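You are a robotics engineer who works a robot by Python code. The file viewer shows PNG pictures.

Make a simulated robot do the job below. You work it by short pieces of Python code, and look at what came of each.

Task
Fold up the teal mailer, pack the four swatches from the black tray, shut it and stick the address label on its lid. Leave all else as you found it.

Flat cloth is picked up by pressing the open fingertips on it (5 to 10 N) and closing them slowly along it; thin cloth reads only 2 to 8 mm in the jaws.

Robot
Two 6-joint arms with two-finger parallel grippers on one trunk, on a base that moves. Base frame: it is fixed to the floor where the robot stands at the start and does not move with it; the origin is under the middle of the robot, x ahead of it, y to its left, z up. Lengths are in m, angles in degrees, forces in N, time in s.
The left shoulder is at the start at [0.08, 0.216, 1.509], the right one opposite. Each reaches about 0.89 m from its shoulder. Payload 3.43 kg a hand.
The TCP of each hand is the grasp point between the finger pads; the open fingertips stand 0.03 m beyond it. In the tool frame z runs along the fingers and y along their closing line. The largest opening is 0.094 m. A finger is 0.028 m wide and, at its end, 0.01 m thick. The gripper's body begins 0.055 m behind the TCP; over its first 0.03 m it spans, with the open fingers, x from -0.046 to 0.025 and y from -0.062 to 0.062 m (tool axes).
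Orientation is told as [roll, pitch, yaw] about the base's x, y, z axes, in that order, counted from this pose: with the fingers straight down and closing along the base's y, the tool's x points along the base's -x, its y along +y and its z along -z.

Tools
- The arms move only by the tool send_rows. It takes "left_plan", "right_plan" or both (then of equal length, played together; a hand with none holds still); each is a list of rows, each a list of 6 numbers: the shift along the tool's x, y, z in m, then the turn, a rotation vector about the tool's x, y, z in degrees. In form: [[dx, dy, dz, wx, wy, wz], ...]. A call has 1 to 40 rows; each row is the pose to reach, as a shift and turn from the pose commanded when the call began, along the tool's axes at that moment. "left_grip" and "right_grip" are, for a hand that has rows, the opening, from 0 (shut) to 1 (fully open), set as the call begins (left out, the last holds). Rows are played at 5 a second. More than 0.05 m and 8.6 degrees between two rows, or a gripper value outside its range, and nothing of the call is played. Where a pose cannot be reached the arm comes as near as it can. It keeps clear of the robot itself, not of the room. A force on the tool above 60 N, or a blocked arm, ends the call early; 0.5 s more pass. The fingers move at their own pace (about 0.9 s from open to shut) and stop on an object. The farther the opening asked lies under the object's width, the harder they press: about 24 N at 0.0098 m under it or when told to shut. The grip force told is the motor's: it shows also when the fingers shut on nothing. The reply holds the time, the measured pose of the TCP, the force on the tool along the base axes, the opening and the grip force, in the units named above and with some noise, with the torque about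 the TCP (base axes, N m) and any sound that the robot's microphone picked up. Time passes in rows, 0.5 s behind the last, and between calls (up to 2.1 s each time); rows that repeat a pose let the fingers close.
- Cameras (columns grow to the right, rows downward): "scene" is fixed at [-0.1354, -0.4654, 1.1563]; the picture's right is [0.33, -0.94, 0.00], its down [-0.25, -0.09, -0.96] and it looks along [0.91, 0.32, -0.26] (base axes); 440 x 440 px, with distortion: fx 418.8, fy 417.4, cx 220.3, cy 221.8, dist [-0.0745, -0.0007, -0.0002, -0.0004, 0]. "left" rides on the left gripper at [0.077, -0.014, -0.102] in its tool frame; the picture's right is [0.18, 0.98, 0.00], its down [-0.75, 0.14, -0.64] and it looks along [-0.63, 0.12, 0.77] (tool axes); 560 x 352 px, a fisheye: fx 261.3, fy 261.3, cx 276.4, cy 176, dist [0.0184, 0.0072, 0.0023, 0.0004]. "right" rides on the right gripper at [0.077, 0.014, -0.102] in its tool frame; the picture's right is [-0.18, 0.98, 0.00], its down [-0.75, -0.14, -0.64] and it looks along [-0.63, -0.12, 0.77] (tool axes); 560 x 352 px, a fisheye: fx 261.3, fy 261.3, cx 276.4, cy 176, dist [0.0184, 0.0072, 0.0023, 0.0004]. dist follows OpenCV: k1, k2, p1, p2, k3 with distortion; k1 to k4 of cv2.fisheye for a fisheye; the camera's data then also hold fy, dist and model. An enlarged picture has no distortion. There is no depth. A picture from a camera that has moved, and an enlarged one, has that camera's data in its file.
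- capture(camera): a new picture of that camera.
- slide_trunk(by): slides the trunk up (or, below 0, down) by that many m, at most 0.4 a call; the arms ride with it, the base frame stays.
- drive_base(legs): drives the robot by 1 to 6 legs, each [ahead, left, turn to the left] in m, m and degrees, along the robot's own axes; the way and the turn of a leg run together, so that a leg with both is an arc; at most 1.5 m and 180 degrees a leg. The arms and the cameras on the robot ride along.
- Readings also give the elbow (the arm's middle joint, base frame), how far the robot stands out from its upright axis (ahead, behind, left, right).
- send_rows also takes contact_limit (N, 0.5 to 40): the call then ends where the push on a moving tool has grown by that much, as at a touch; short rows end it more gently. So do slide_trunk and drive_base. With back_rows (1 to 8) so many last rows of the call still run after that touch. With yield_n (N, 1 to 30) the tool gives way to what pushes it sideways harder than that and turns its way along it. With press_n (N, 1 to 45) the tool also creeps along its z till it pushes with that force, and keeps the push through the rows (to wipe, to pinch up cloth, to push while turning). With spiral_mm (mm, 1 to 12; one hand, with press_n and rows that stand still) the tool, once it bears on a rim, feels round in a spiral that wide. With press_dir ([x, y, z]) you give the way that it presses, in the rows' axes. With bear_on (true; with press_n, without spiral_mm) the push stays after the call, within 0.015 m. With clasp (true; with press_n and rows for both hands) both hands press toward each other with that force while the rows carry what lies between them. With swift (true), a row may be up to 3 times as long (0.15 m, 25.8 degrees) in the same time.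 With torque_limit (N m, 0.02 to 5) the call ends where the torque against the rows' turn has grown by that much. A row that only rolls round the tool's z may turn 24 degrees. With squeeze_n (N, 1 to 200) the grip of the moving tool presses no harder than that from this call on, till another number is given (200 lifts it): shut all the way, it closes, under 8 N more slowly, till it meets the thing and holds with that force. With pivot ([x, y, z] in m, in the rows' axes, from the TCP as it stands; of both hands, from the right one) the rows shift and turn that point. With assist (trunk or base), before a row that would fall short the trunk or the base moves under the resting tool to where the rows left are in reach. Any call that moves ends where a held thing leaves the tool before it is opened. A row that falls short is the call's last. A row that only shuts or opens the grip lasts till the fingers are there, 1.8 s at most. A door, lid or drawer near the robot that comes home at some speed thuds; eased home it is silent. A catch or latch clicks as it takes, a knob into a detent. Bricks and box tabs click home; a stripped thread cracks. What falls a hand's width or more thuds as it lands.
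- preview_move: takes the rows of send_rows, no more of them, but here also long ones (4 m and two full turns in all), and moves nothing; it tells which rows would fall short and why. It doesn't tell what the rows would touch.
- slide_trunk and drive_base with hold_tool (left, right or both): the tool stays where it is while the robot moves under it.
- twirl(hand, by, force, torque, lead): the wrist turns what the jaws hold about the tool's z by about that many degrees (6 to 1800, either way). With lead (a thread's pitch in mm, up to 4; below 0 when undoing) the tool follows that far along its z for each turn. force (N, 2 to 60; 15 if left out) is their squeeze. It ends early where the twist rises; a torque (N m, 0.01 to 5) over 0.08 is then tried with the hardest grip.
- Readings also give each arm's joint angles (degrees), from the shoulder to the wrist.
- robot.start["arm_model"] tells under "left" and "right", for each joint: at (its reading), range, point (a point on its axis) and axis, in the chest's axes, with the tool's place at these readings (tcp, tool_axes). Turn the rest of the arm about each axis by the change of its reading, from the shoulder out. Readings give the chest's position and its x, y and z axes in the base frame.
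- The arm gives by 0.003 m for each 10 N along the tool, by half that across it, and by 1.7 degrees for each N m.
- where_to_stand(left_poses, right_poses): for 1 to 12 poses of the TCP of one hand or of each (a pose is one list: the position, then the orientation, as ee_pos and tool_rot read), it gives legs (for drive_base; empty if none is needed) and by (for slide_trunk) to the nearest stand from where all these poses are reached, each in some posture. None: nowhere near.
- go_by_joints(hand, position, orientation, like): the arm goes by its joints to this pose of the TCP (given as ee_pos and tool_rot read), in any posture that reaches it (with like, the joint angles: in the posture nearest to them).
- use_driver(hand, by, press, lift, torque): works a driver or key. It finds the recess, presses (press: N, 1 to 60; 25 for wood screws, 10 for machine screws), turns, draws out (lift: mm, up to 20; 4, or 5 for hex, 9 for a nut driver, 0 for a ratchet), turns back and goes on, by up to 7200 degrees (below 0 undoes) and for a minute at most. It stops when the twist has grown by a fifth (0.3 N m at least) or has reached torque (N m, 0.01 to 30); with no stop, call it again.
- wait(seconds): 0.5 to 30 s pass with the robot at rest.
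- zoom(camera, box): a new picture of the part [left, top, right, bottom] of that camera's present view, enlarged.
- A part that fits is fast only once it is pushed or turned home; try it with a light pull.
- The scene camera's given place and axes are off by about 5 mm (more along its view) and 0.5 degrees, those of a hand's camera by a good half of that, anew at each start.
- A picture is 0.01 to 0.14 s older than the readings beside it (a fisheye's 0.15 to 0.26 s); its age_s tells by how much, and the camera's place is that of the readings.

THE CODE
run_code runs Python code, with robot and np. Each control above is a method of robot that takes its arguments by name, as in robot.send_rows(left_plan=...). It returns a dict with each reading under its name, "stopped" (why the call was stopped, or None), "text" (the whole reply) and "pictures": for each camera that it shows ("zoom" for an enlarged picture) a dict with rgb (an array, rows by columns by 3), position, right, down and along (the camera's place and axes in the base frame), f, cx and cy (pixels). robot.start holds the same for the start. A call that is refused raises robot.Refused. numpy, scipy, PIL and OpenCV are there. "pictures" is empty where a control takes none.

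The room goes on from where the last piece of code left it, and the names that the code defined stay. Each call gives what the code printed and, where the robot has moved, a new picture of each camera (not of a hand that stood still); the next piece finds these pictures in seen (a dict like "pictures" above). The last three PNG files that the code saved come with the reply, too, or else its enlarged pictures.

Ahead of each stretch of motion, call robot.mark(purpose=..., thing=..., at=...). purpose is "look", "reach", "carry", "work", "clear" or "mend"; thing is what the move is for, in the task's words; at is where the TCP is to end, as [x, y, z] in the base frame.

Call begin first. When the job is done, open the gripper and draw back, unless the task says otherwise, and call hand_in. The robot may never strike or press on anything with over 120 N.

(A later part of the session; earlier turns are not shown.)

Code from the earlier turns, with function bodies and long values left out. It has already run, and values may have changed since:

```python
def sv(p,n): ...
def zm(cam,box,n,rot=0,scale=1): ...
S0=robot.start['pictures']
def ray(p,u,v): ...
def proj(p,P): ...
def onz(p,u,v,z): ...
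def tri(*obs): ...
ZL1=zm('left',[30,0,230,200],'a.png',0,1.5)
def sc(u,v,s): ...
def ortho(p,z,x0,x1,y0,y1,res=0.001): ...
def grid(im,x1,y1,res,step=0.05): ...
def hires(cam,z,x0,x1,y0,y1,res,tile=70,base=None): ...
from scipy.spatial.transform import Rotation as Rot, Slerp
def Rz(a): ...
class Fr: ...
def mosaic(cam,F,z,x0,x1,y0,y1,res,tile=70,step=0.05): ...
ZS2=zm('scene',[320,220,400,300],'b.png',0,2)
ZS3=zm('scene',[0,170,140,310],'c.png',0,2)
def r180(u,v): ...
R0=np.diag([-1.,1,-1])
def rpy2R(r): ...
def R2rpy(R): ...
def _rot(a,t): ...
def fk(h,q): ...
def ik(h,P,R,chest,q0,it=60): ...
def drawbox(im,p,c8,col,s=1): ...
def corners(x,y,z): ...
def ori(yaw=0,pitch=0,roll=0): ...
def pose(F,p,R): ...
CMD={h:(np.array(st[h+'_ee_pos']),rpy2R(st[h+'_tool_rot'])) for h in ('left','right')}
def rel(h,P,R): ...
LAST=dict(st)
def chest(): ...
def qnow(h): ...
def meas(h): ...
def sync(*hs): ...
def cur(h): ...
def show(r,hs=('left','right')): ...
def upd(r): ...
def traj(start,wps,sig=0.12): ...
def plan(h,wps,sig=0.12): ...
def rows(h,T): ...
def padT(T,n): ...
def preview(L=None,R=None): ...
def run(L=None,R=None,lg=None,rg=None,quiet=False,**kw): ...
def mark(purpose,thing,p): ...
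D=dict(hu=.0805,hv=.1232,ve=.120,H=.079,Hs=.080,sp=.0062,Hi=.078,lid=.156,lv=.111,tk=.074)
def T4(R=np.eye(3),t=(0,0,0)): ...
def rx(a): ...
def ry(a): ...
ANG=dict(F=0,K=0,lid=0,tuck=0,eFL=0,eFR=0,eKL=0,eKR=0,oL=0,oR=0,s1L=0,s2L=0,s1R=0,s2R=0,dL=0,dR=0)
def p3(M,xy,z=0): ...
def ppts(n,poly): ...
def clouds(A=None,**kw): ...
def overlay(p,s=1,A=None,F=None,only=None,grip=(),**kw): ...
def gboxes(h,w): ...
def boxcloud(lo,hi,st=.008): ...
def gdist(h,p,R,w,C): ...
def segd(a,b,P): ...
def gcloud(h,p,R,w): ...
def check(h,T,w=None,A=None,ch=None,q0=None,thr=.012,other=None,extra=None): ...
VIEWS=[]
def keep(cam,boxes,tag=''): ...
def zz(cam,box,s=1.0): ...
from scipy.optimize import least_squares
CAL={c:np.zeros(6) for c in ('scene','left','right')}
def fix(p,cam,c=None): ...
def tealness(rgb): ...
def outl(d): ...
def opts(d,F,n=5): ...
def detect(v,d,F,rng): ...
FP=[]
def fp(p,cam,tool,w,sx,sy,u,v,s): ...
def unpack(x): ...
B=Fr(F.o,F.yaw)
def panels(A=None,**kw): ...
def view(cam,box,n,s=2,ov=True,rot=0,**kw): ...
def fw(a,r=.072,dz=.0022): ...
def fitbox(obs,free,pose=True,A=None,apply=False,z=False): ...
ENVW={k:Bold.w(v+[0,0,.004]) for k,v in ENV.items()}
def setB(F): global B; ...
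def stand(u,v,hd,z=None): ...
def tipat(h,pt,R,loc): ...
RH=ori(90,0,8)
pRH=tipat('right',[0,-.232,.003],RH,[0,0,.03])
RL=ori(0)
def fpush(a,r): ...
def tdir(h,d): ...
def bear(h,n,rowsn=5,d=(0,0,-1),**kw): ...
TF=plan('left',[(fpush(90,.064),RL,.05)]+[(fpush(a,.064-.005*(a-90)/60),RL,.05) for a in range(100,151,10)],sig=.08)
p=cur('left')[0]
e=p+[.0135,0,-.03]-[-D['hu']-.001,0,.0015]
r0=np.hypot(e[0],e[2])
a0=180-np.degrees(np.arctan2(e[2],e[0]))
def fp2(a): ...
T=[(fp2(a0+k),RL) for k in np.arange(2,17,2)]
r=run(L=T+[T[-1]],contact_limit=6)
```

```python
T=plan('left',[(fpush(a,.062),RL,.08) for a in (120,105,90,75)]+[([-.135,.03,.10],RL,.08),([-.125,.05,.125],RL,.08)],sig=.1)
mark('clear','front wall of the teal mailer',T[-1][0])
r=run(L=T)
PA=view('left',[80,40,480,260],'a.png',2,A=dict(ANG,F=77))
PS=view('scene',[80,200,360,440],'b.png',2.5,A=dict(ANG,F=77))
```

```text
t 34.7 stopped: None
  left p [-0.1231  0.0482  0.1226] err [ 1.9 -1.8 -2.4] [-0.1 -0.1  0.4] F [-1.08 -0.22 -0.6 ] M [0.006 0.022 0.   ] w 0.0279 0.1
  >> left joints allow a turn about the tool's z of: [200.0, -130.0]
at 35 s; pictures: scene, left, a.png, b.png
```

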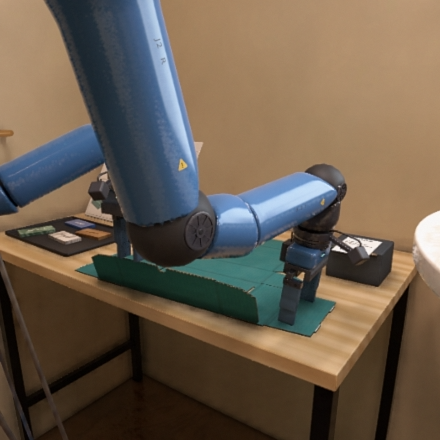

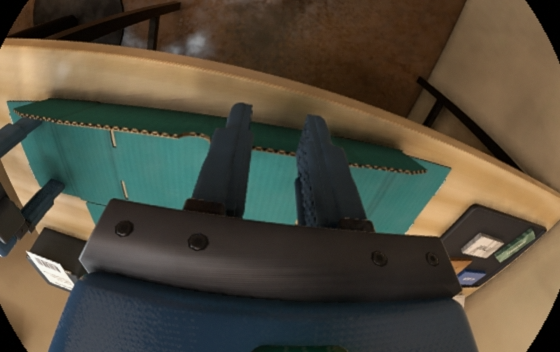

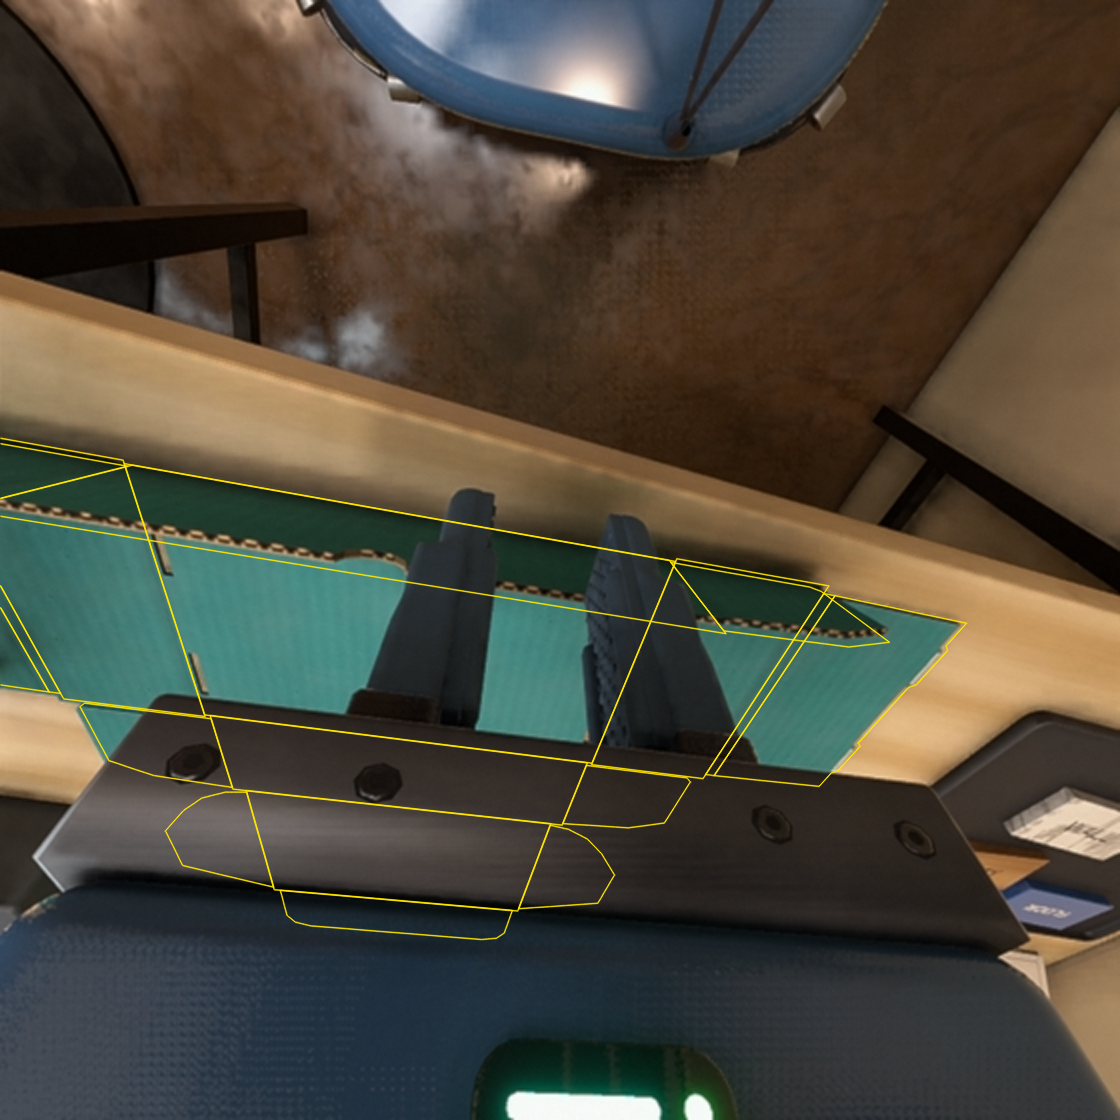

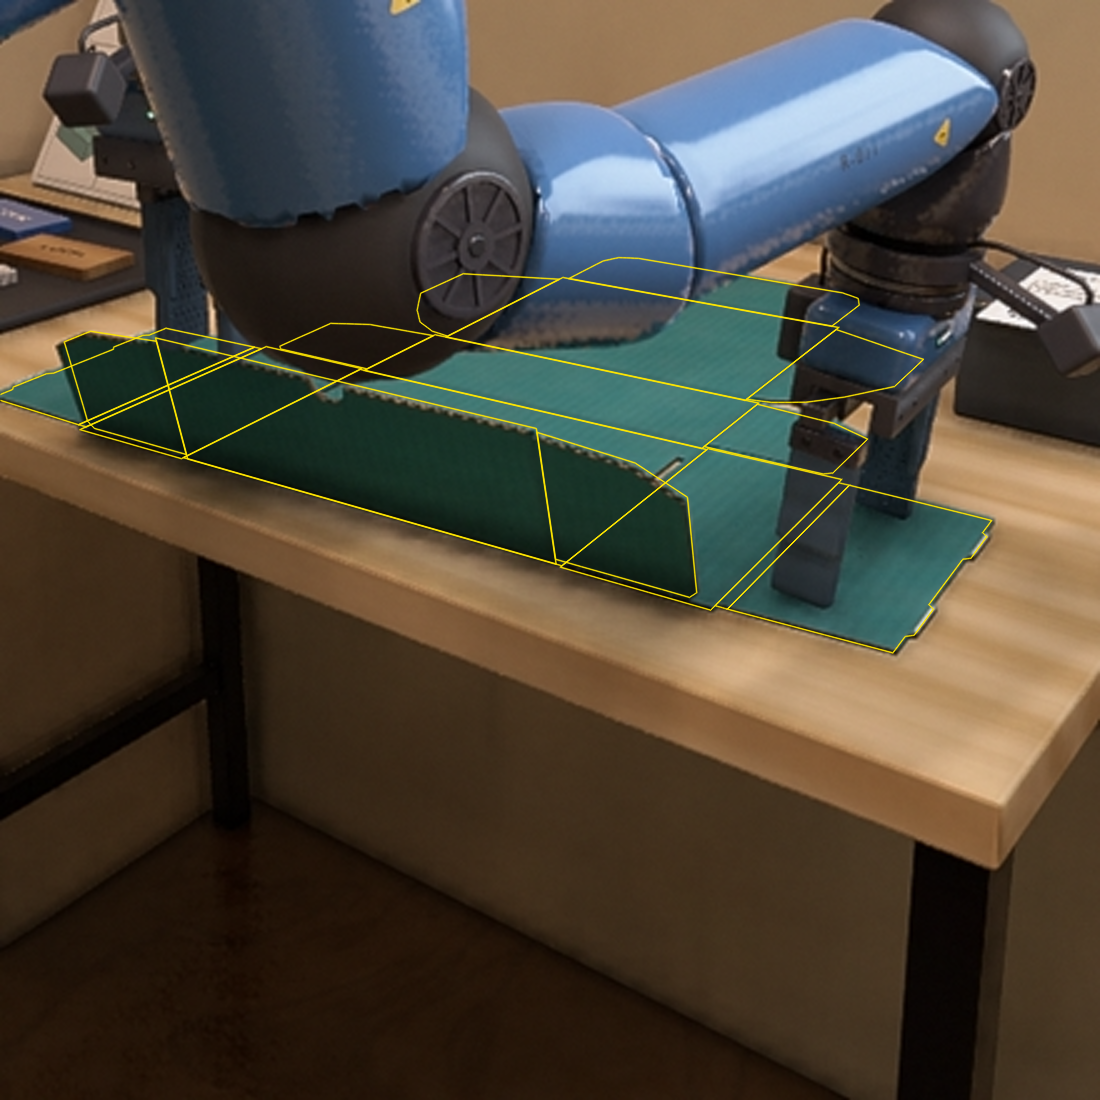

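```python
top=((-D['H'],0),(-D['H'],.1))
F1,A1=fitbox([(PA,2,'F',top,(240,543)),(PA,2,'F',top,(540,591)),(PS,2.5,'F',top,(450,412))],['F'],pose=False,apply=True)
```

```text
shift [0. 0.] yaw 0.0 {'F': np.float64(74.2)} res [ 0.  -0.4  0.4]
at 35 s; pictures: none, as the robot has not moved
```

```python
def zp(cam,box): return fix(robot.zoom(camera=cam,box=box)['pictures']['zoom'],cam)
Z=[v for v in VIEWS if v['tag']=='flat1' and v['cam']=='scene']
P0=fix(S0['scene'],'scene'); PR0=fix(S0['right'],'right')
# earlier pictures: card corners, tray corners, block corners
za=dict(ZS3); ZS3f=fix(ZS3,'scene'); ZS2f=fix(ZS2,'scene'); ZL1f=fix(ZL1,'left')
print('card bottom right',B.l(onz(P0,172.3,237,B.o[2])).round(3),'bottom left',B.l(onz(ZS3f,*sc(541,286,2),B.o[2])).round(3))
o,d=ray(P0,203,142); o=B.l(o);d=d@B.R; print('card top right ray',[(o+d*(v-o[1])/d[1]).round(3) for v in (.23,.24,.25,.26)])
print('tray',[B.l(onz(ZS3f,*sc(*uv,2),B.o[2]+.012)).round(3) for uv in [(425,525),(858,395),(460,290),(35,385)]])
print('block',[B.l(onz(ZS2f,*sc(*uv,2),B.o[2])).round(3) for uv in [(58,600),(640,730),(780,562)]])
for a,b in [((122,327),(320,657)),((517,403),(173,614)),((313,183),(346,769)),((677,243),(204,751))]:
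    P,e=tri((ZS2f,*sc(*a,2)),(ZL1f,*sc(*b,1.5))); print('label',P.round(4),B.l(P).round(4),e)
PA=view('left',[400,170,560,330],'a.png',1.5,ov=False)
```

```text
card bottom right [0.254 0.247 0.   ] bottom left [0.301 0.667 0.   ]
card top right ray [array([0.394, 0.23 , 0.262]), array([0.409, 0.24 , 0.261]), array([0.424, 0.25 , 0.26 ]), array([0.44 , 0.26 , 0.258])]
tray [array([-0.028,  0.361,  0.012]), array([0.2  , 0.336, 0.012]), array([0.24 , 0.66 , 0.012]), array([0.01 , 0.686, 0.012])]
block [array([ 0.198, -0.22 ,  0.   ]), array([ 0.192, -0.337,  0.   ]), array([ 0.298, -0.345,  0.   ])]
label [ 0.7226 -0.4024  0.8733] [ 0.1637 -0.2388  0.0731] [0.0003, 0.0003]
label [ 0.7038 -0.4757  0.8733] [ 0.1599 -0.3144  0.0731] [0.0, 0.0]
label [ 0.8325 -0.4328  0.8743] [ 0.2774 -0.2467  0.0741] [0.0003, 0.0003]
label [ 0.8152 -0.5081  0.8801] [ 0.2755 -0.3239  0.0799] [0.0067, 0.0067]
at 35 s; pictures: a.png
```

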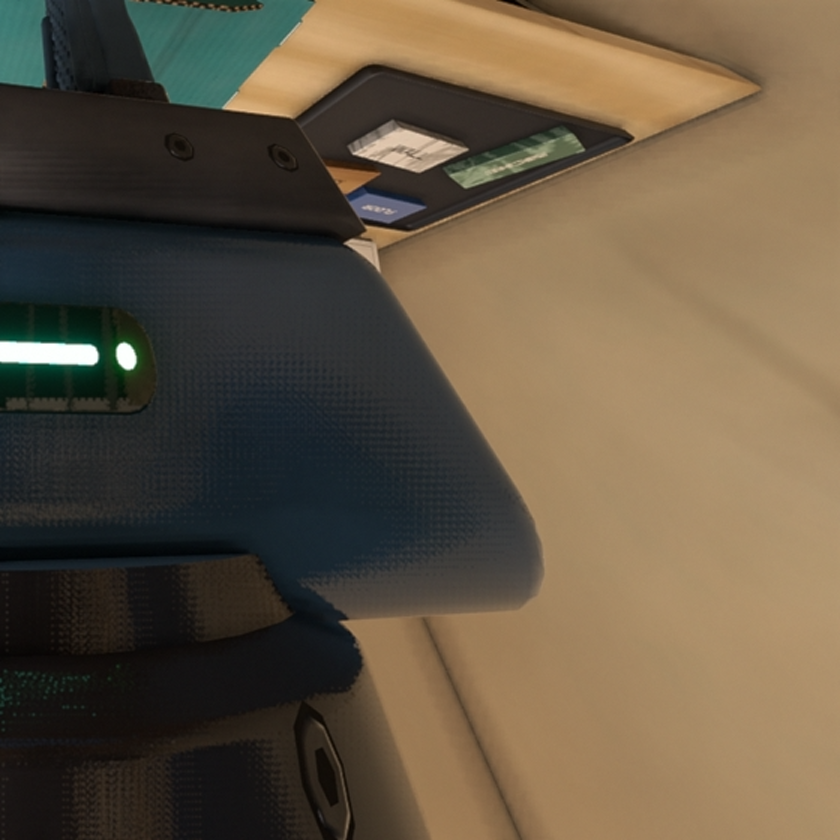

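```python
ENVW['card']=B.w(np.array([(.254+.15*t+(v-.24)*.11,v-.014*t,.262*t) for t in np.linspace(0,1,30) for v in np.arange(.247,.67,.01)]))
ENVW['disp']=B.w(boxcloud([.16,-.345,0],[.305,-.22,.076])); ENVW['tray']=B.w(boxcloud([-.03,.336,0],[.24,.69,.025],.012)); setB(B)
mark('reach','lid flap of the teal mailer (to lift the back wall)',[.238,.17,.04])
r=upd(robot.drive_base(legs=[[0.096,0.012,-6.3]],hold_tool='right')); show(r); sync()
print(LAST['robot x, y, heading'],B.l(chest().o),qnow('left'),qnow('right'))
WL=.028
def th(v,z,rho,u=.24,w=WL,pitch=0): 
    R=ori(0,0,-rho); R=ry(-pitch)@R; return tipat('left',[u,v,z],R,[0,w/2,.03]),R
T=plan('left',[([.1,.11,.11],RL,.18),(*th(.184,.035,8),.18),(*th(.184,.008,8),.06)])
check('left',T); preview(L=T)
```

```text
t 37.2 stopped: None
  left p [-0.0276  0.0187  0.1214] err [ 97.4 -31.3  -3.6] [-0.1 -0.1 -5.8] F [-0.63  0.59  0.3 ] M [-0.012  0.008  0.01 ] w 0.0279 0.0
  right p [ 0.001  -0.2352  0.0339] err [ 0.3  0.2 -0.1] [-0.3 -0.1 -0.4] F [-1.48  2.76 26.7 ] M [-0.215  0.354 -0.22 ] w 0.0941 0.0
[0.2347, -0.0079, -15.6] [-0.39450521  0.05243665  0.58790113] [-3.790e+01  3.800e+00  1.105e+02  1.000e-01 -1.144e+02  3.600e+01] [  12.1   -2.3  101.1    7.3 -100.7 -104.4]
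left 13 rows; ik err 0.0000 qmin [ -36.    4.   52.    0. -114.    6.] qmax [ -2.  33. 110.   8. -84.  35.] maxstep 9.0
   near: desk/tip+1 7@12, dL/tip+1 10@12, dL/tip-1 11@12
preview 13 every row is in reach
at 37 s; pictures: scene, left
```

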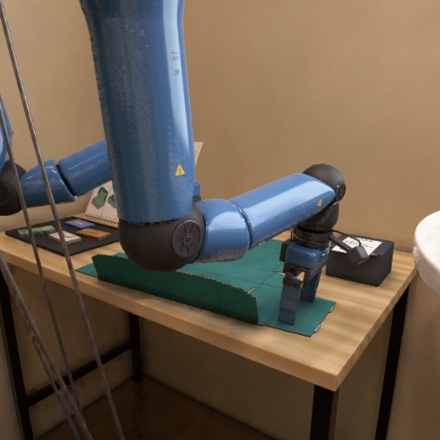

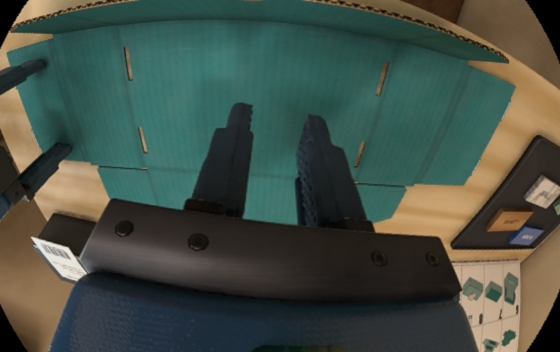

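```python
SW1=view('left',[450,130,560,260],None)
PA=view('left',[80,0,480,260],'b.png',2)
r=run(L=T)
PB=view('left',[190,50,390,230],'a.png',2,grip=['left'])
SW2=view('left',[400,60,560,260],'c.png',1.5,ov=False)
```

```text
t 40.2 stopped: None
  left p [0.2393 0.1747 0.0393] err [-0.7  0.4 -0.4] [ 0.1  0.2 -0. ] F [-0.3   0.45  0.1 ] M [ 0.024 -0.016 -0.04 ] w 0.0279 0.0
  >> left joints allow a turn about the tool's z of: [170.0, -160.0]
at 40 s; pictures: scene, left, b.png, a.png, c.png
```

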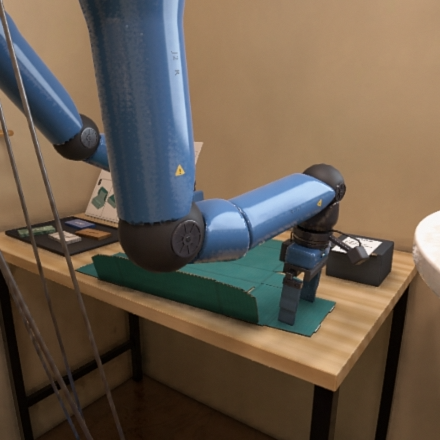

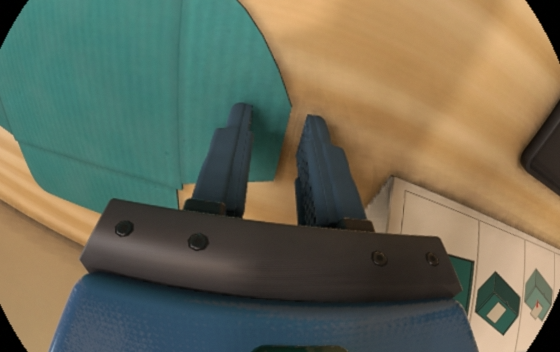

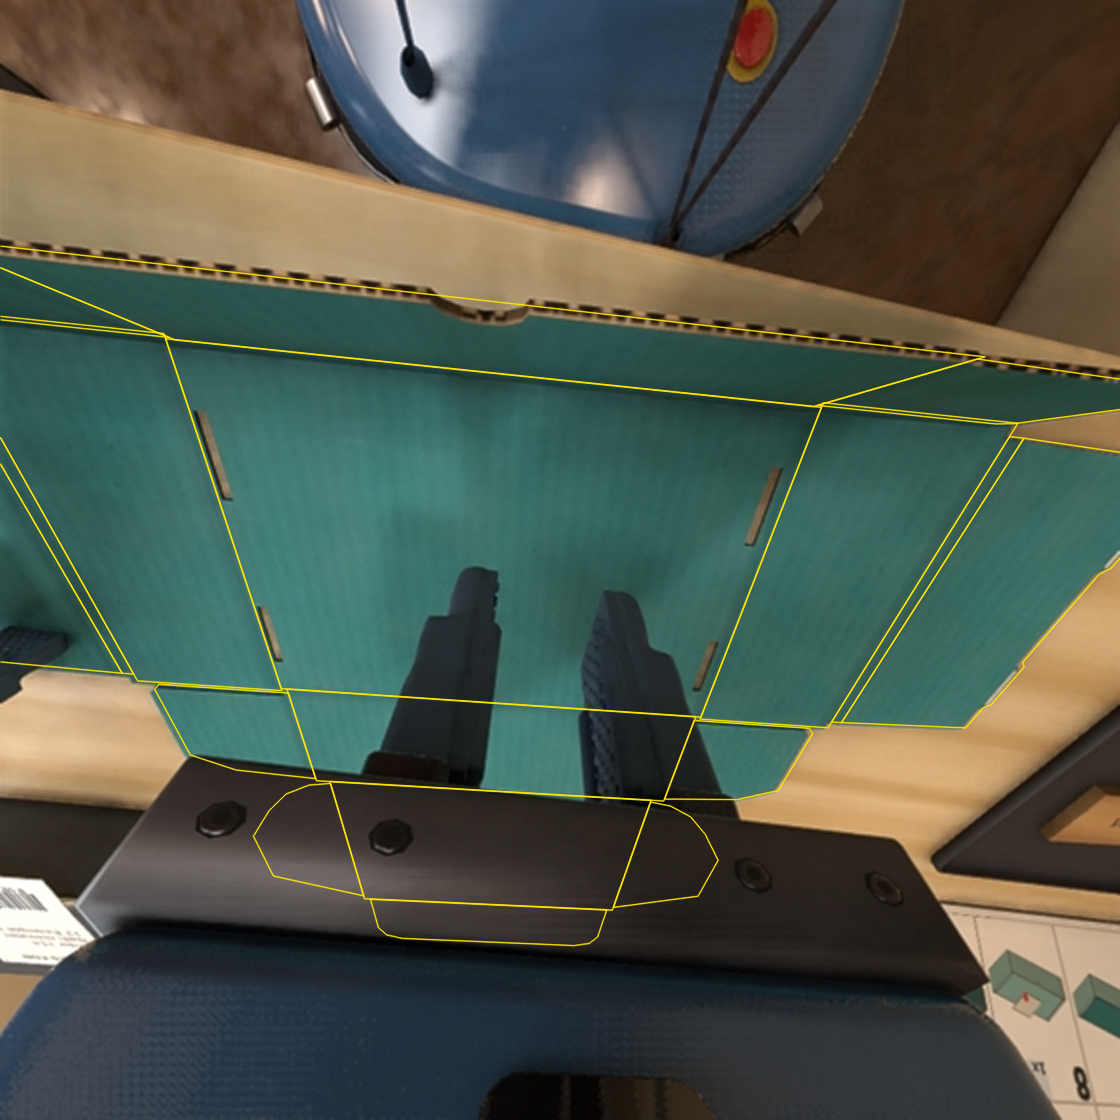

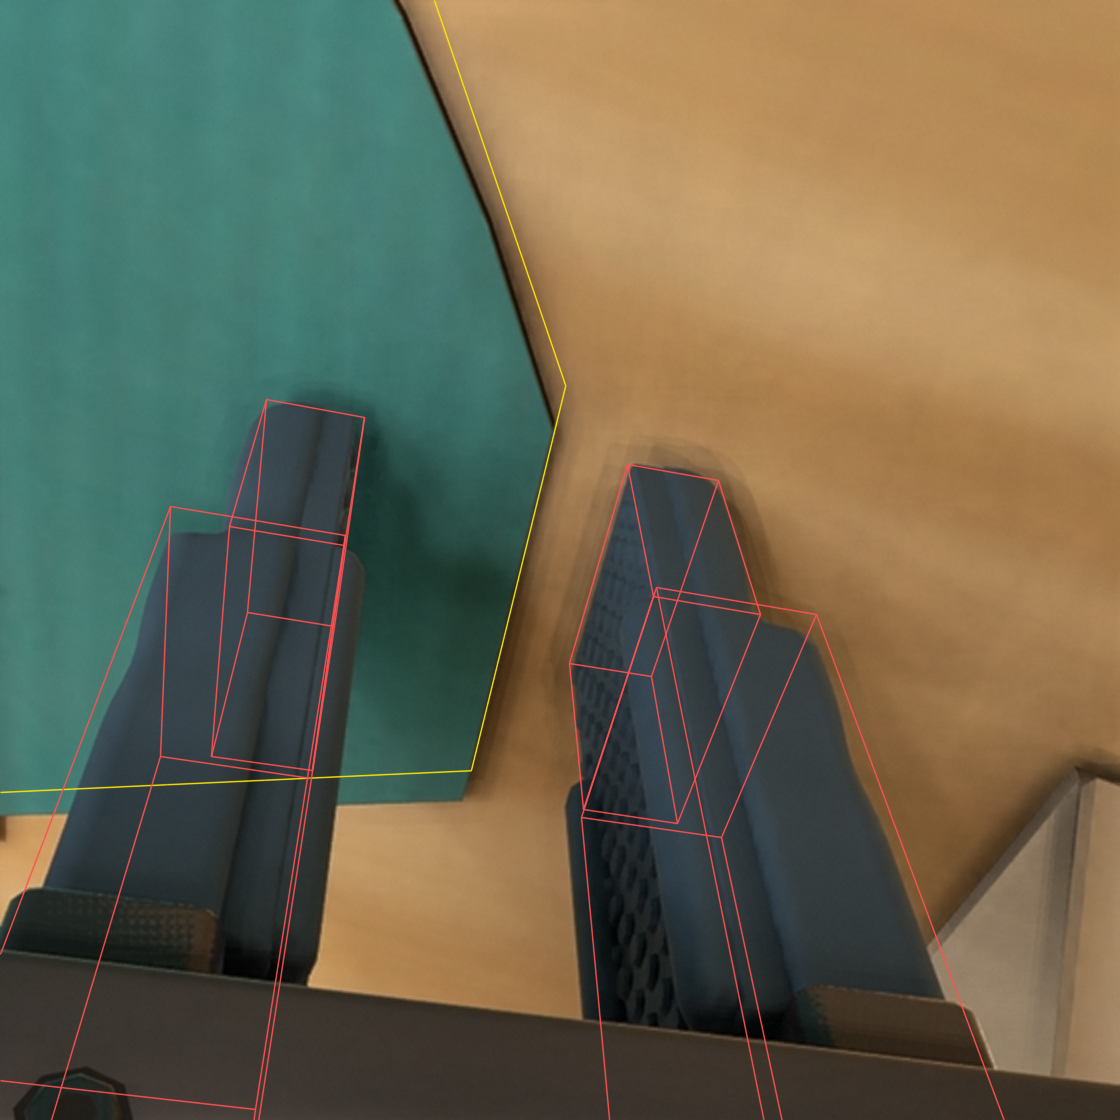

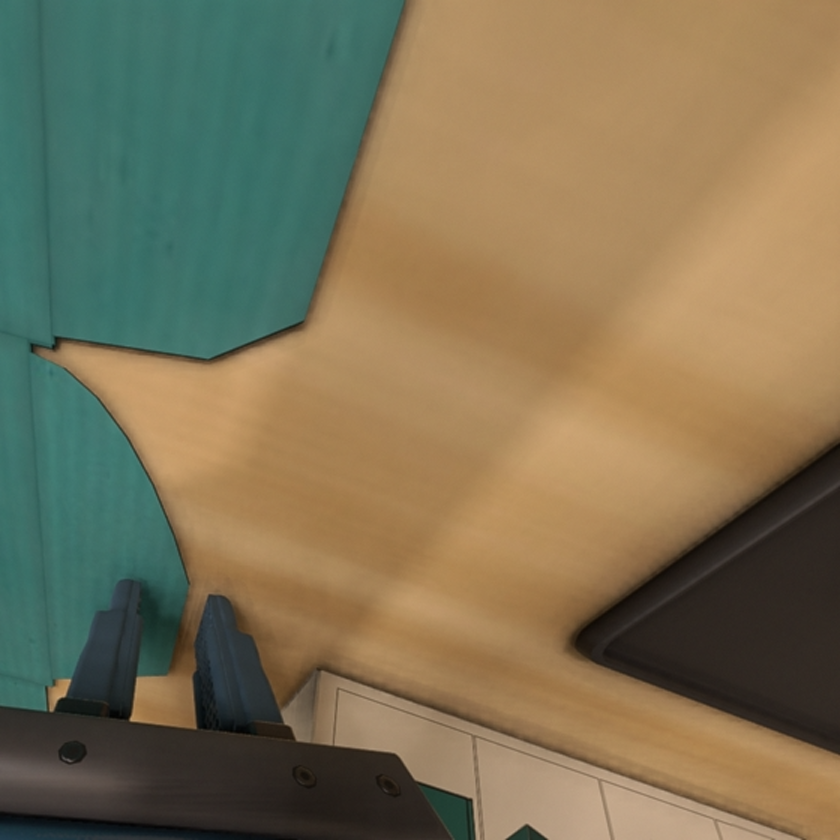

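```python
z=B.o[2]+.003
print([B.l(onz(PB,*sc(*uv,2),z)).round(4) for uv in [(553,428),(463,800),(488,220)]])
print([B.l(onz(SW2,*sc(*uv,1.5),z)).round(4) for uv in [(32,345),(55,338),(208,357),(303,320),(187,585),(168,676),(47,684)]])
mark('reach','lid flap of the teal mailer (to lift the back wall)',th(.184,.0014,8)[0])
T=[th(.183,z_,8,u=.243) for z_ in np.arange(.006,-.0035,-.001)]
r=run(L=T,contact_limit=2.5)
P,R=meas('left'); print('pad edge',B.l(P+R@[0,WL/2,.03]),'back edge',B.l(P+R@[0,WL/2+.01,.03]))
```

```text
[array([0.2263, 0.176 , 0.003 ]), array([0.2805, 0.1761, 0.003 ]), array([0.207 , 0.1649, 0.003 ])]
[array([0.162 , 0.1106, 0.003 ]), array([0.1591, 0.118 , 0.003 ]), array([0.155 , 0.1652, 0.003 ]), array([0.1433, 0.1892, 0.003 ]), array([0.2266, 0.175 , 0.003 ]), array([0.2807, 0.1765, 0.003 ]), array([0.3092, 0.1062, 0.003 ])]
t 42.3 stopped: stopped in row 8 (left hand): the force on the tool changed by as much as was asked; the commanded pose now lies on the row's line, as far along as the tool got
  left p [0.2427 0.173  0.0323] err [-0.3 -0.3  3.6] [ 0.1  0.1 -0. ] F [-0.43  0.12  0.5 ] M [ 0.029  0.006 -0.01 ] w 0.0279 0.1
  >> left joints allow a turn about the tool's z of: [170.0, -160.0]
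  >> stopped in row 8 (left hand): the force on the tool changed by as much as was asked; the commanded pose now lies on the row's line, as far along as the tool got
pad edge [0.24259973 0.18271705 0.00066167] back edge [ 0.24259905  0.19262215 -0.00071277]
at 42 s; pictures: scene, left
```

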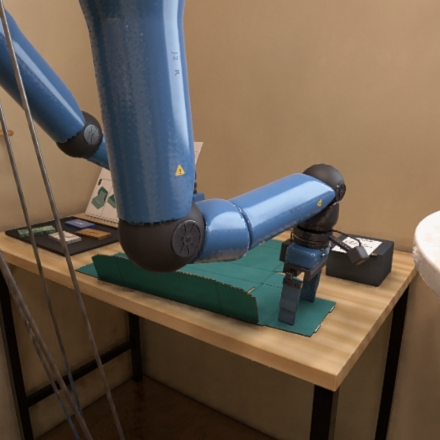

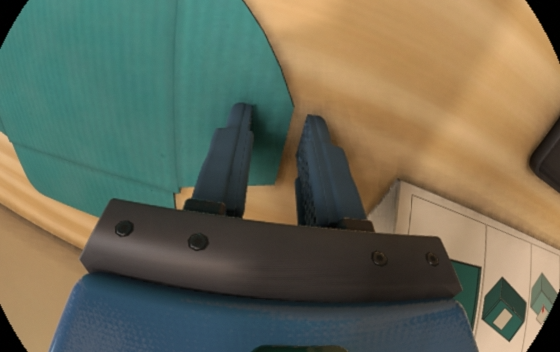

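```python
print([B.l(onz(PA,*sc(*uv,2),z)).round(4) for uv in [(697,720),(778,790),(966,727),(286,690),(190,755)]])
PC=view('left',[60,0,400,200],'a.png',2)
PD=view('right',[100,10,460,220],'b.png',2)
```

```text
[array([0.0796, 0.1176, 0.003 ]), array([0.1357, 0.1891, 0.003 ]), array([0.071 , 0.2772, 0.003 ]), array([ 0.078 , -0.1161,  0.003 ]), array([ 0.1361, -0.189 ,  0.003 ])]
at 42 s; pictures: a.png, b.png
```

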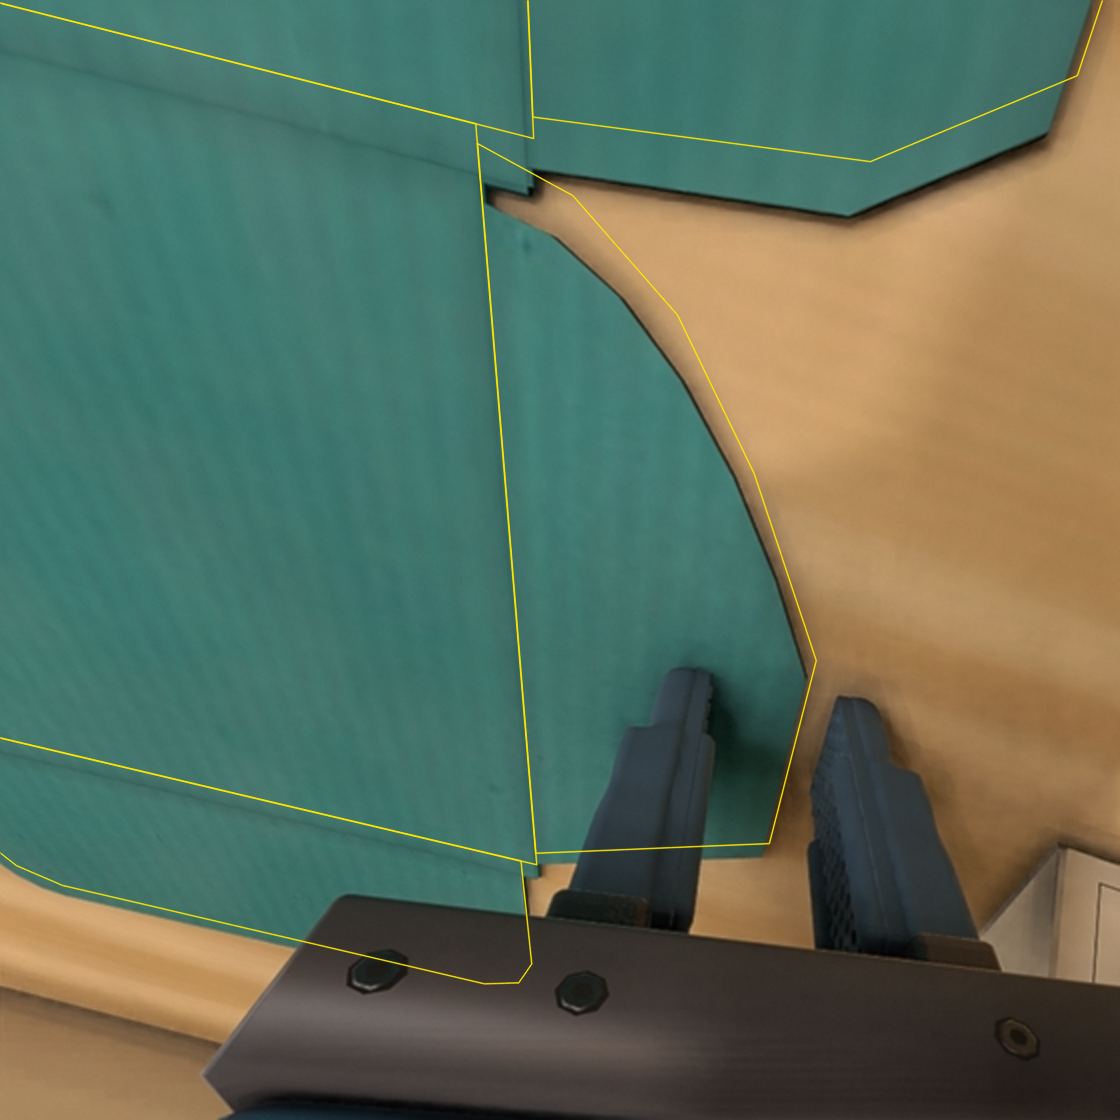

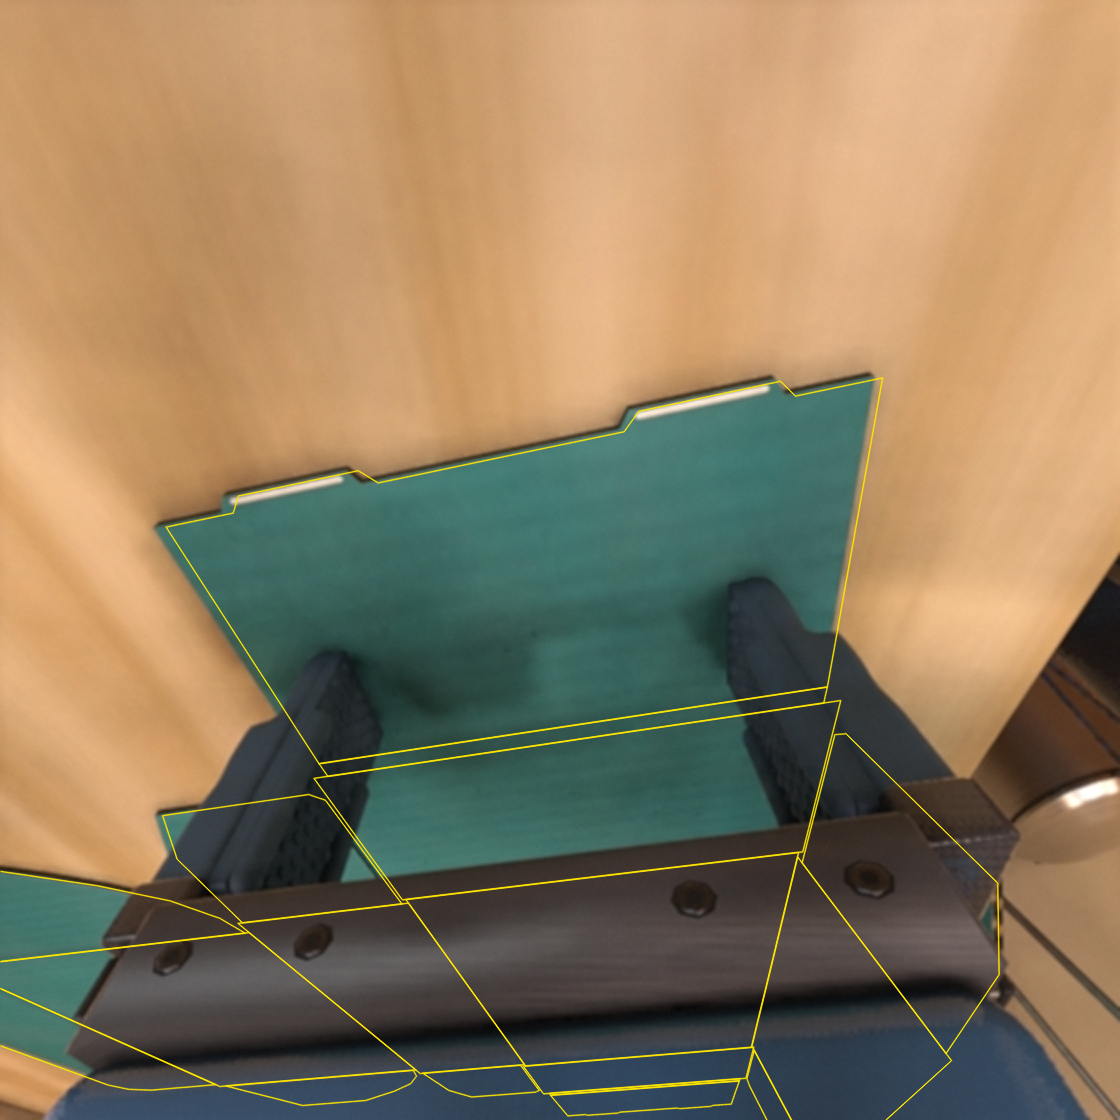

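```python
def unfix(p,cam):
    c=CAL[cam];A2=np.stack([p['right'],p['down'],p['along']],1);A=A2@Rot.from_rotvec(c[3:]).as_matrix().T
    q=dict(p);q['position']=p['position']-A@c[:3];q['right'],q['down'],q['along']=A.T;return q
V2=[dict(cam='left',p=unfix(p,'left')) for p in (PA,PB,SW2,PC)]+[dict(cam='right',p=unfix(PD,'right'))]
for cam,b in [('left',[60,0,260,200]),('left',[170,0,370,200]),('left',[0,40,200,240]),('scene',[240,250,350,360]),('scene',[60,230,180,350]),('right',[0,120,200,320])]:
    V2.append(dict(cam=cam,p=robot.zoom(camera=cam,box=b)['pictures']['zoom']))
_outl0=outl
def outl(d):
    S=_outl0(d);Lk=d['hu']+d['H']
    for g in (1,-1):
        S+=[((d['hu']+d['ea0'],g*(d['ve']+.008)),(d['hu']+d['ea1'],g*(d['ve']+.042)),(1,0)),
            ((Lk+d['df0'],g*(d['lv']+.01)),(Lk+d['df1'],g*(d['lv']+.06)),(1,0))]
    return S
D.update(ea0=.0742,ea1=.0714,df0=.143,df1=.1246)
FREE=['H','Hi','ear','iw','iw2','du','tk','ea0','ea1','df0','df1']; D0=dict(D); FP2=[f for i,f in enumerate(FP) if i!=1]
F0=Fr([0.58975131,-0.13227919,0.80019887],-12.6927)
x=np.r_[F0.o,F0.yaw,1.0,np.zeros(18),.0134,.03,np.zeros(len(FREE)),B.o[:2],B.yaw]
x[5:11]=CAL['scene'];x[11:17]=CAL['left']*.5;x[17:23]=CAL['right']
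CALold={k:v.copy() for k,v in CAL.items()}
for rng in (.009,.006,.005):
    F,d,cal,_,_=unpack(x); CAL.update(cal); F2=Fr([x[-3],x[-2],x[2]],x[-1])
    P_,_n=opts(d,F2); okI=~((F2.l(P_)[:,0]<-.08))
    obs=[(v,0,detect(v,d,F,rng)) for v in VIEWS]+[(v,1,[o for o in detect(v,d,F2,rng) if okI[o[0]]]) for v in V2]
    def res(x):
        F,d,cal,a,zt=unpack(x);PNs=[opts(d,F),opts(d,Fr([x[-3],x[-2],x[2]],x[-1]))];r=[]
        for v,k,ob in obs:
            if not ob: continue
            P,N=PNs[k];p=fix(v['p'],v['cam'],cal[v['cam']]);I=[i for i,_ in ob];uv=np.array([u for _,u in ob])
            a0=proj(p,P[I]);t=proj(p,P[I]+np.cross(N[I],[0,0,1])*.005)-a0;t/=np.linalg.norm(t,axis=1)[:,None]
            dep=(P[I]-p['position'])@p['along']
            r+=list(((uv-a0)[:,0]*t[:,1]-(uv-a0)[:,1]*t[:,0])/p['f']/np.hypot(.003,.0007/dep))
        for p,cam,(Pt,Rt),w,sx,sy,uv in FP2:
            q=fix(p,cam,cal[cam]);r+=list((proj(q,Pt+Rt@[sx*a,sy*w/2,zt])[0]-uv)/p['f']/(.0015 if cam=='scene' else .004))
        for c,s in (('scene',1),('left',.55),('right',.55)): r+=list(cal[c]/(np.array([.004,.004,.008,.007,.007,.007])*s))
        r+=[(a-.014)/.001,(zt-.03)/.001,(x[2]-.7998)/.0003]+list(x[25:-3]/.003)
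        return np.array(r)
    s=least_squares(res,x,loss='soft_l1',x_scale=.001);x=s.x;print([len(o) for _,k,o in obs if k],np.sqrt(np.mean(s.fun**2)))
F,d,cal,a,zt=unpack(x);F2=Fr([x[-3],x[-2],x[2]],x[-1]);print(F.o,F.yaw,B.l(F2.o),F2.yaw-B.yaw,x[4],a,zt,{k:round(float(v),4) for k,v in d.items()})
for c in cal: print(c,(cal[c][:3]*1000).round(1),np.degrees(cal[c][3:]).round(2))
print(s.fun[-70:].round(1))
```

```text
[22, 4, 13, 8, 20, 1, 3, 10, 21, 15, 12] 0.3498083637152028
[28, 7, 16, 18, 23, 3, 7, 23, 23, 15, 13] 0.35848834672430785
[28, 7, 16, 19, 23, 3, 7, 23, 24, 16, 11] 0.3554086673772746
[ 0.5901182  -0.13178354  0.79997018] -12.748167433152682 [ 0.00200909 -0.00147113 -0.00022869] -0.044348347430144486 1.0087712411117487 0.013971633818298483 0.029727187437481584 {'hu': 0.0788, 'hv': 0.1207, 've': 0.1175, 'H': 0.077, 'Hs': 0.0784, 'sp': 0.0061, 'Hi': 0.0751, 'lid': 0.1528, 'lv': 0.1087, 'tk': 0.0732, 'ear': 0.0739, 'iw': 0.0729, 'iw2': 0.0755, 'du': 0.0689, 'ea0': 0.0756, 'ea1': 0.0732, 'df0': 0.1444, 'df1': 0.1265}
scene [-5.3 -2.1  2.3] [ 0.24 -0.11 -0.11]
left [ 0.5 -1.6  6.9] [-0.31  0.14 -0.07]
right [-0.2  0.5  1.5] [-0.24  0.26 -0.1 ]
[-0.1  0.1 -0.1 -0.2 -0.  -0.1 -0.2 -0.1 -0.1 -0.5 -0.5 -0.5  0.6  1.
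 -0.9  1.7  1.2 -0.5  0.5  0.2 -1.7 -1.1 -1.8  0.1 -0.2 -1.  -0.9 -1.3
 -0.5 -0.4 -0.3  0.8  3.1  0.1  0.4 -4.1 -1.1 -0.2 -1.3 -0.5  0.3  0.6
 -0.3 -0.3  0.2 -0.7  1.6 -1.4  0.6 -0.3 -0.1  0.2  0.3 -1.1  1.2 -0.5
 -0.  -0.3  0.6 -0.2 -0.4 -0.2 -0.1 -0.1 -0.1  0.3  0.2  0.4  0.   0.3]
at 42 s; pictures: 182_zoom.png, 183_zoom.png, 184_zoom.png
```

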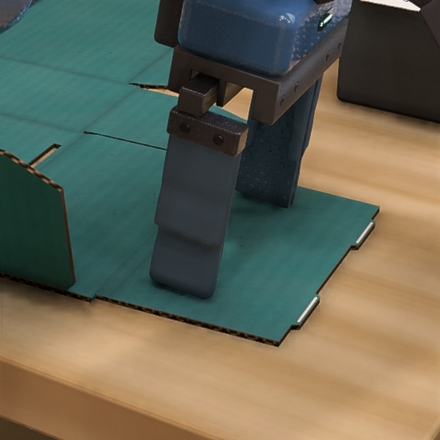

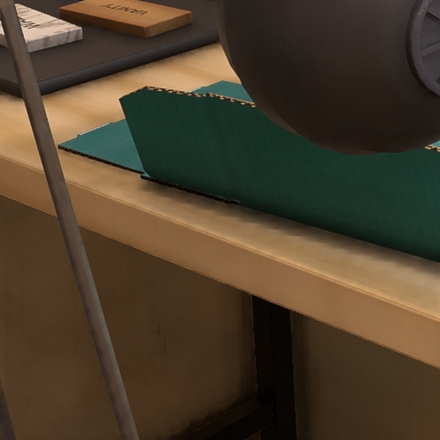

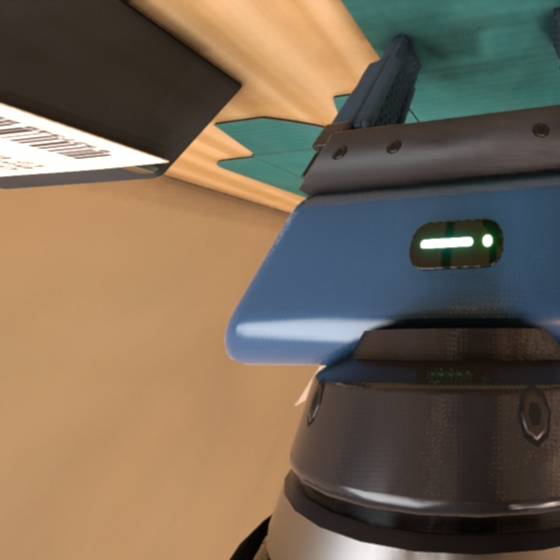

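```python
CAL.update({c:v.copy() for c,v in cal.items()}); D.update({k:float(v) for k,v in d.items()}); SK=.98; setB(F2)
ve=D['lv']+D['du']; P,R=meas('left'); pe=B.l(P+R@[0,WL/2,.03]); print(pe)
U=.243
path=[(ve-.004,pe[2]+.0003,8),(ve-.005,.010,14),(ve-.008,.022,28),(ve-.0135,.034,45),(ve-.0215,.044,62),(ve-.0285,.050,78),(ve-.040,.052,82)]
def thp(path,v=.02,n=4,f=None,**kw):
    f=f or th; out=[]
    for a,b in zip(path[:-1],path[1:]):
        for t in np.linspace(0,1,n+1)[1:]: out.append((*f(*(np.array(a)*(1-t)+np.array(b)*t),**kw),v,30))
    return out
T1=plan('left',[(*th(*path[0],u=U),.012)],sig=.05)
T2=traj(T1[-1],thp(path[:3],.025,u=U),sig=.08)
Tall=T1+traj(T1[-1],thp(path,.025,u=U),sig=.08); check('left',Tall,thr=.015); preview(L=Tall)
mark('work','lid flap of the teal mailer (to lift the back wall)',T2[-1][0])
r=run(L=T1+T2); show(r,['right'])
PC=view('left',[60,0,400,230],'a.png',2,grip=['left'])
```

```text
[0.240448   0.18437435 0.00089037]
left 23 rows; ik err 0.0568 qmin [ -4.  34.  18.   8. -95. -31.] qmax [ 15.  45.  50.  76. -81.   6.] maxstep 10.0
   near: card/body -11@21, card/body2 -8@21, dL/tip+1 -1@5, desk/tip+1 -0@2, card/wrist 1@22, dL/tip-1 3@1, desk/tip-1 5@2
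preview 23 left hand would fall short: row 17, 18, 19, 20, 21, 22, 23 (row 17: the arm is stretched; short by 0.001 m and 3.0 degrees; the last pose is in reach with the trunk moved by -0.2 m; with assist the robot looks for a place from which the rows are in reach)
t 45.1 stopped: None
  left p [0.2434 0.171  0.0549] err [ 0.4 -0.3 -0.1] [-0.4  0.1  0.1] F [ 0.53  0.41 -1.1 ] M [ 0.006 -0.029 -0.01 ] w 0.0279 0.1
  >> left joints allow a turn about the tool's z of: [160.0, -170.0]
t 45.1 stopped: None
  right p [-0.0006 -0.234   0.0341] err [ 0.2 -0.3  0. ] [-0.1  0.2 -0.1] F [-1.03  1.53 26.8 ] M [-0.211  0.335 -0.24 ] w 0.0941 0.1
  >> left joints allow a turn about the tool's z of: [160.0, -170.0]
at 45 s; pictures: scene, left, a.png
```

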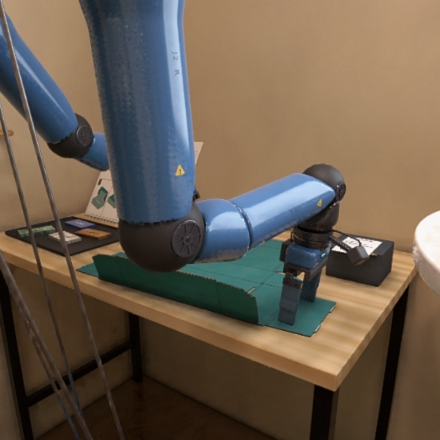

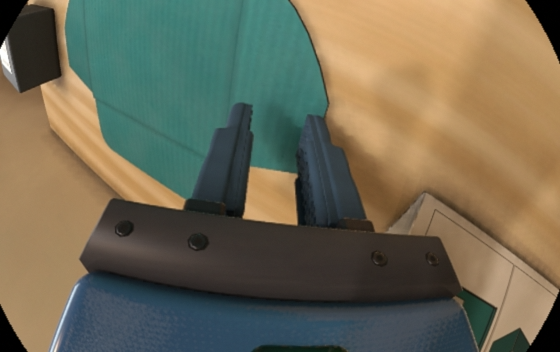

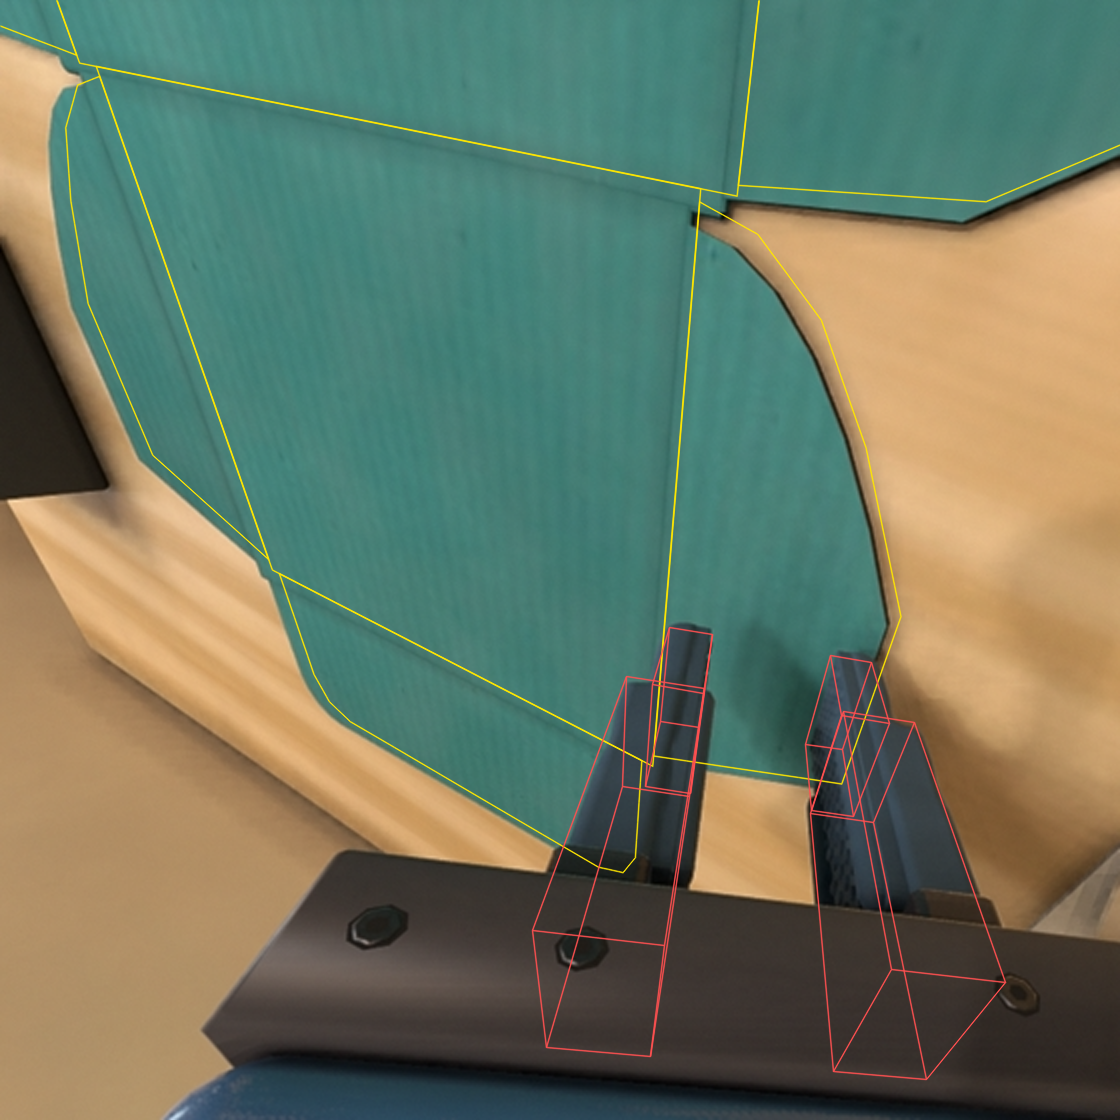

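```python
def th(v,z,rho,gam=0,u=.243,w=None,h='left'):
    "outer pad's tip edge at (u,v,z); rho: lean outward; gam: turn within the pad's plane (pointing ahead)"
    w=WL if w is None else w; g=1 if h=='left' else -1
    R=rx(-g*rho)@ry(-gam)@R0; return tipat(h,[u,v,z],R,[0,g*w/2,.03]),R
def pad(h='left'):
    P,R=meas(h); g=1 if h=='left' else -1; return B.l(P+R@[0,g*LAST[h+'_gripper_width']/2,.03])
z0=.0009
mark('mend','lid flap of the teal mailer (to lift the back wall)',th(ve,z0,8)[0])
r=run(L=plan('left',[(*th(ve+.004,.012,10),.05),(*th(ve+.003,z0,8),.02)],sig=.08)); print(pad())
r=run(L=[th(v,z0,8) for v in np.arange(ve+.002,ve-.006,-.0007)],contact_limit=2); print(pad())
PC=view('left',[230,70,370,210],'a.png',2,grip=['left'])
```

```text
t 46.6 stopped: None
  left p [0.2436 0.1704 0.0349] err [ 0.6 -0.5  2.4] [-0.1 -0.   0.1] F [-0.3   0.96  1.  ] M [0.061 0.002 0.01 ] w 0.028 0.1
  >> left joints allow a turn about the tool's z of: [170.0, -160.0]
[0.24360184 0.1800007  0.0032565 ]
t 47.9 stopped: stopped in row 4 (left hand): the force on the tool changed by as much as was asked; the commanded pose now lies on the row's line, as far along as the tool got
  left p [0.2432 0.1707 0.0324] err [ 0.2  8.5 -0.1] [-0.   0.1  0. ] F [ 0.04 -0.71  0.1 ] M [ 0.006 -0.029  0.02 ] w 0.0278 0.1
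  >> left joints allow a turn about the tool's z of: [170.0, -160.0]
  >> stopped in row 4 (left hand): the force on the tool changed by as much as was asked; the commanded pose now lies on the row's line, as far along as the tool got
[0.24309155 0.18026887 0.00078732]
at 48 s; pictures: scene, left, a.png
```

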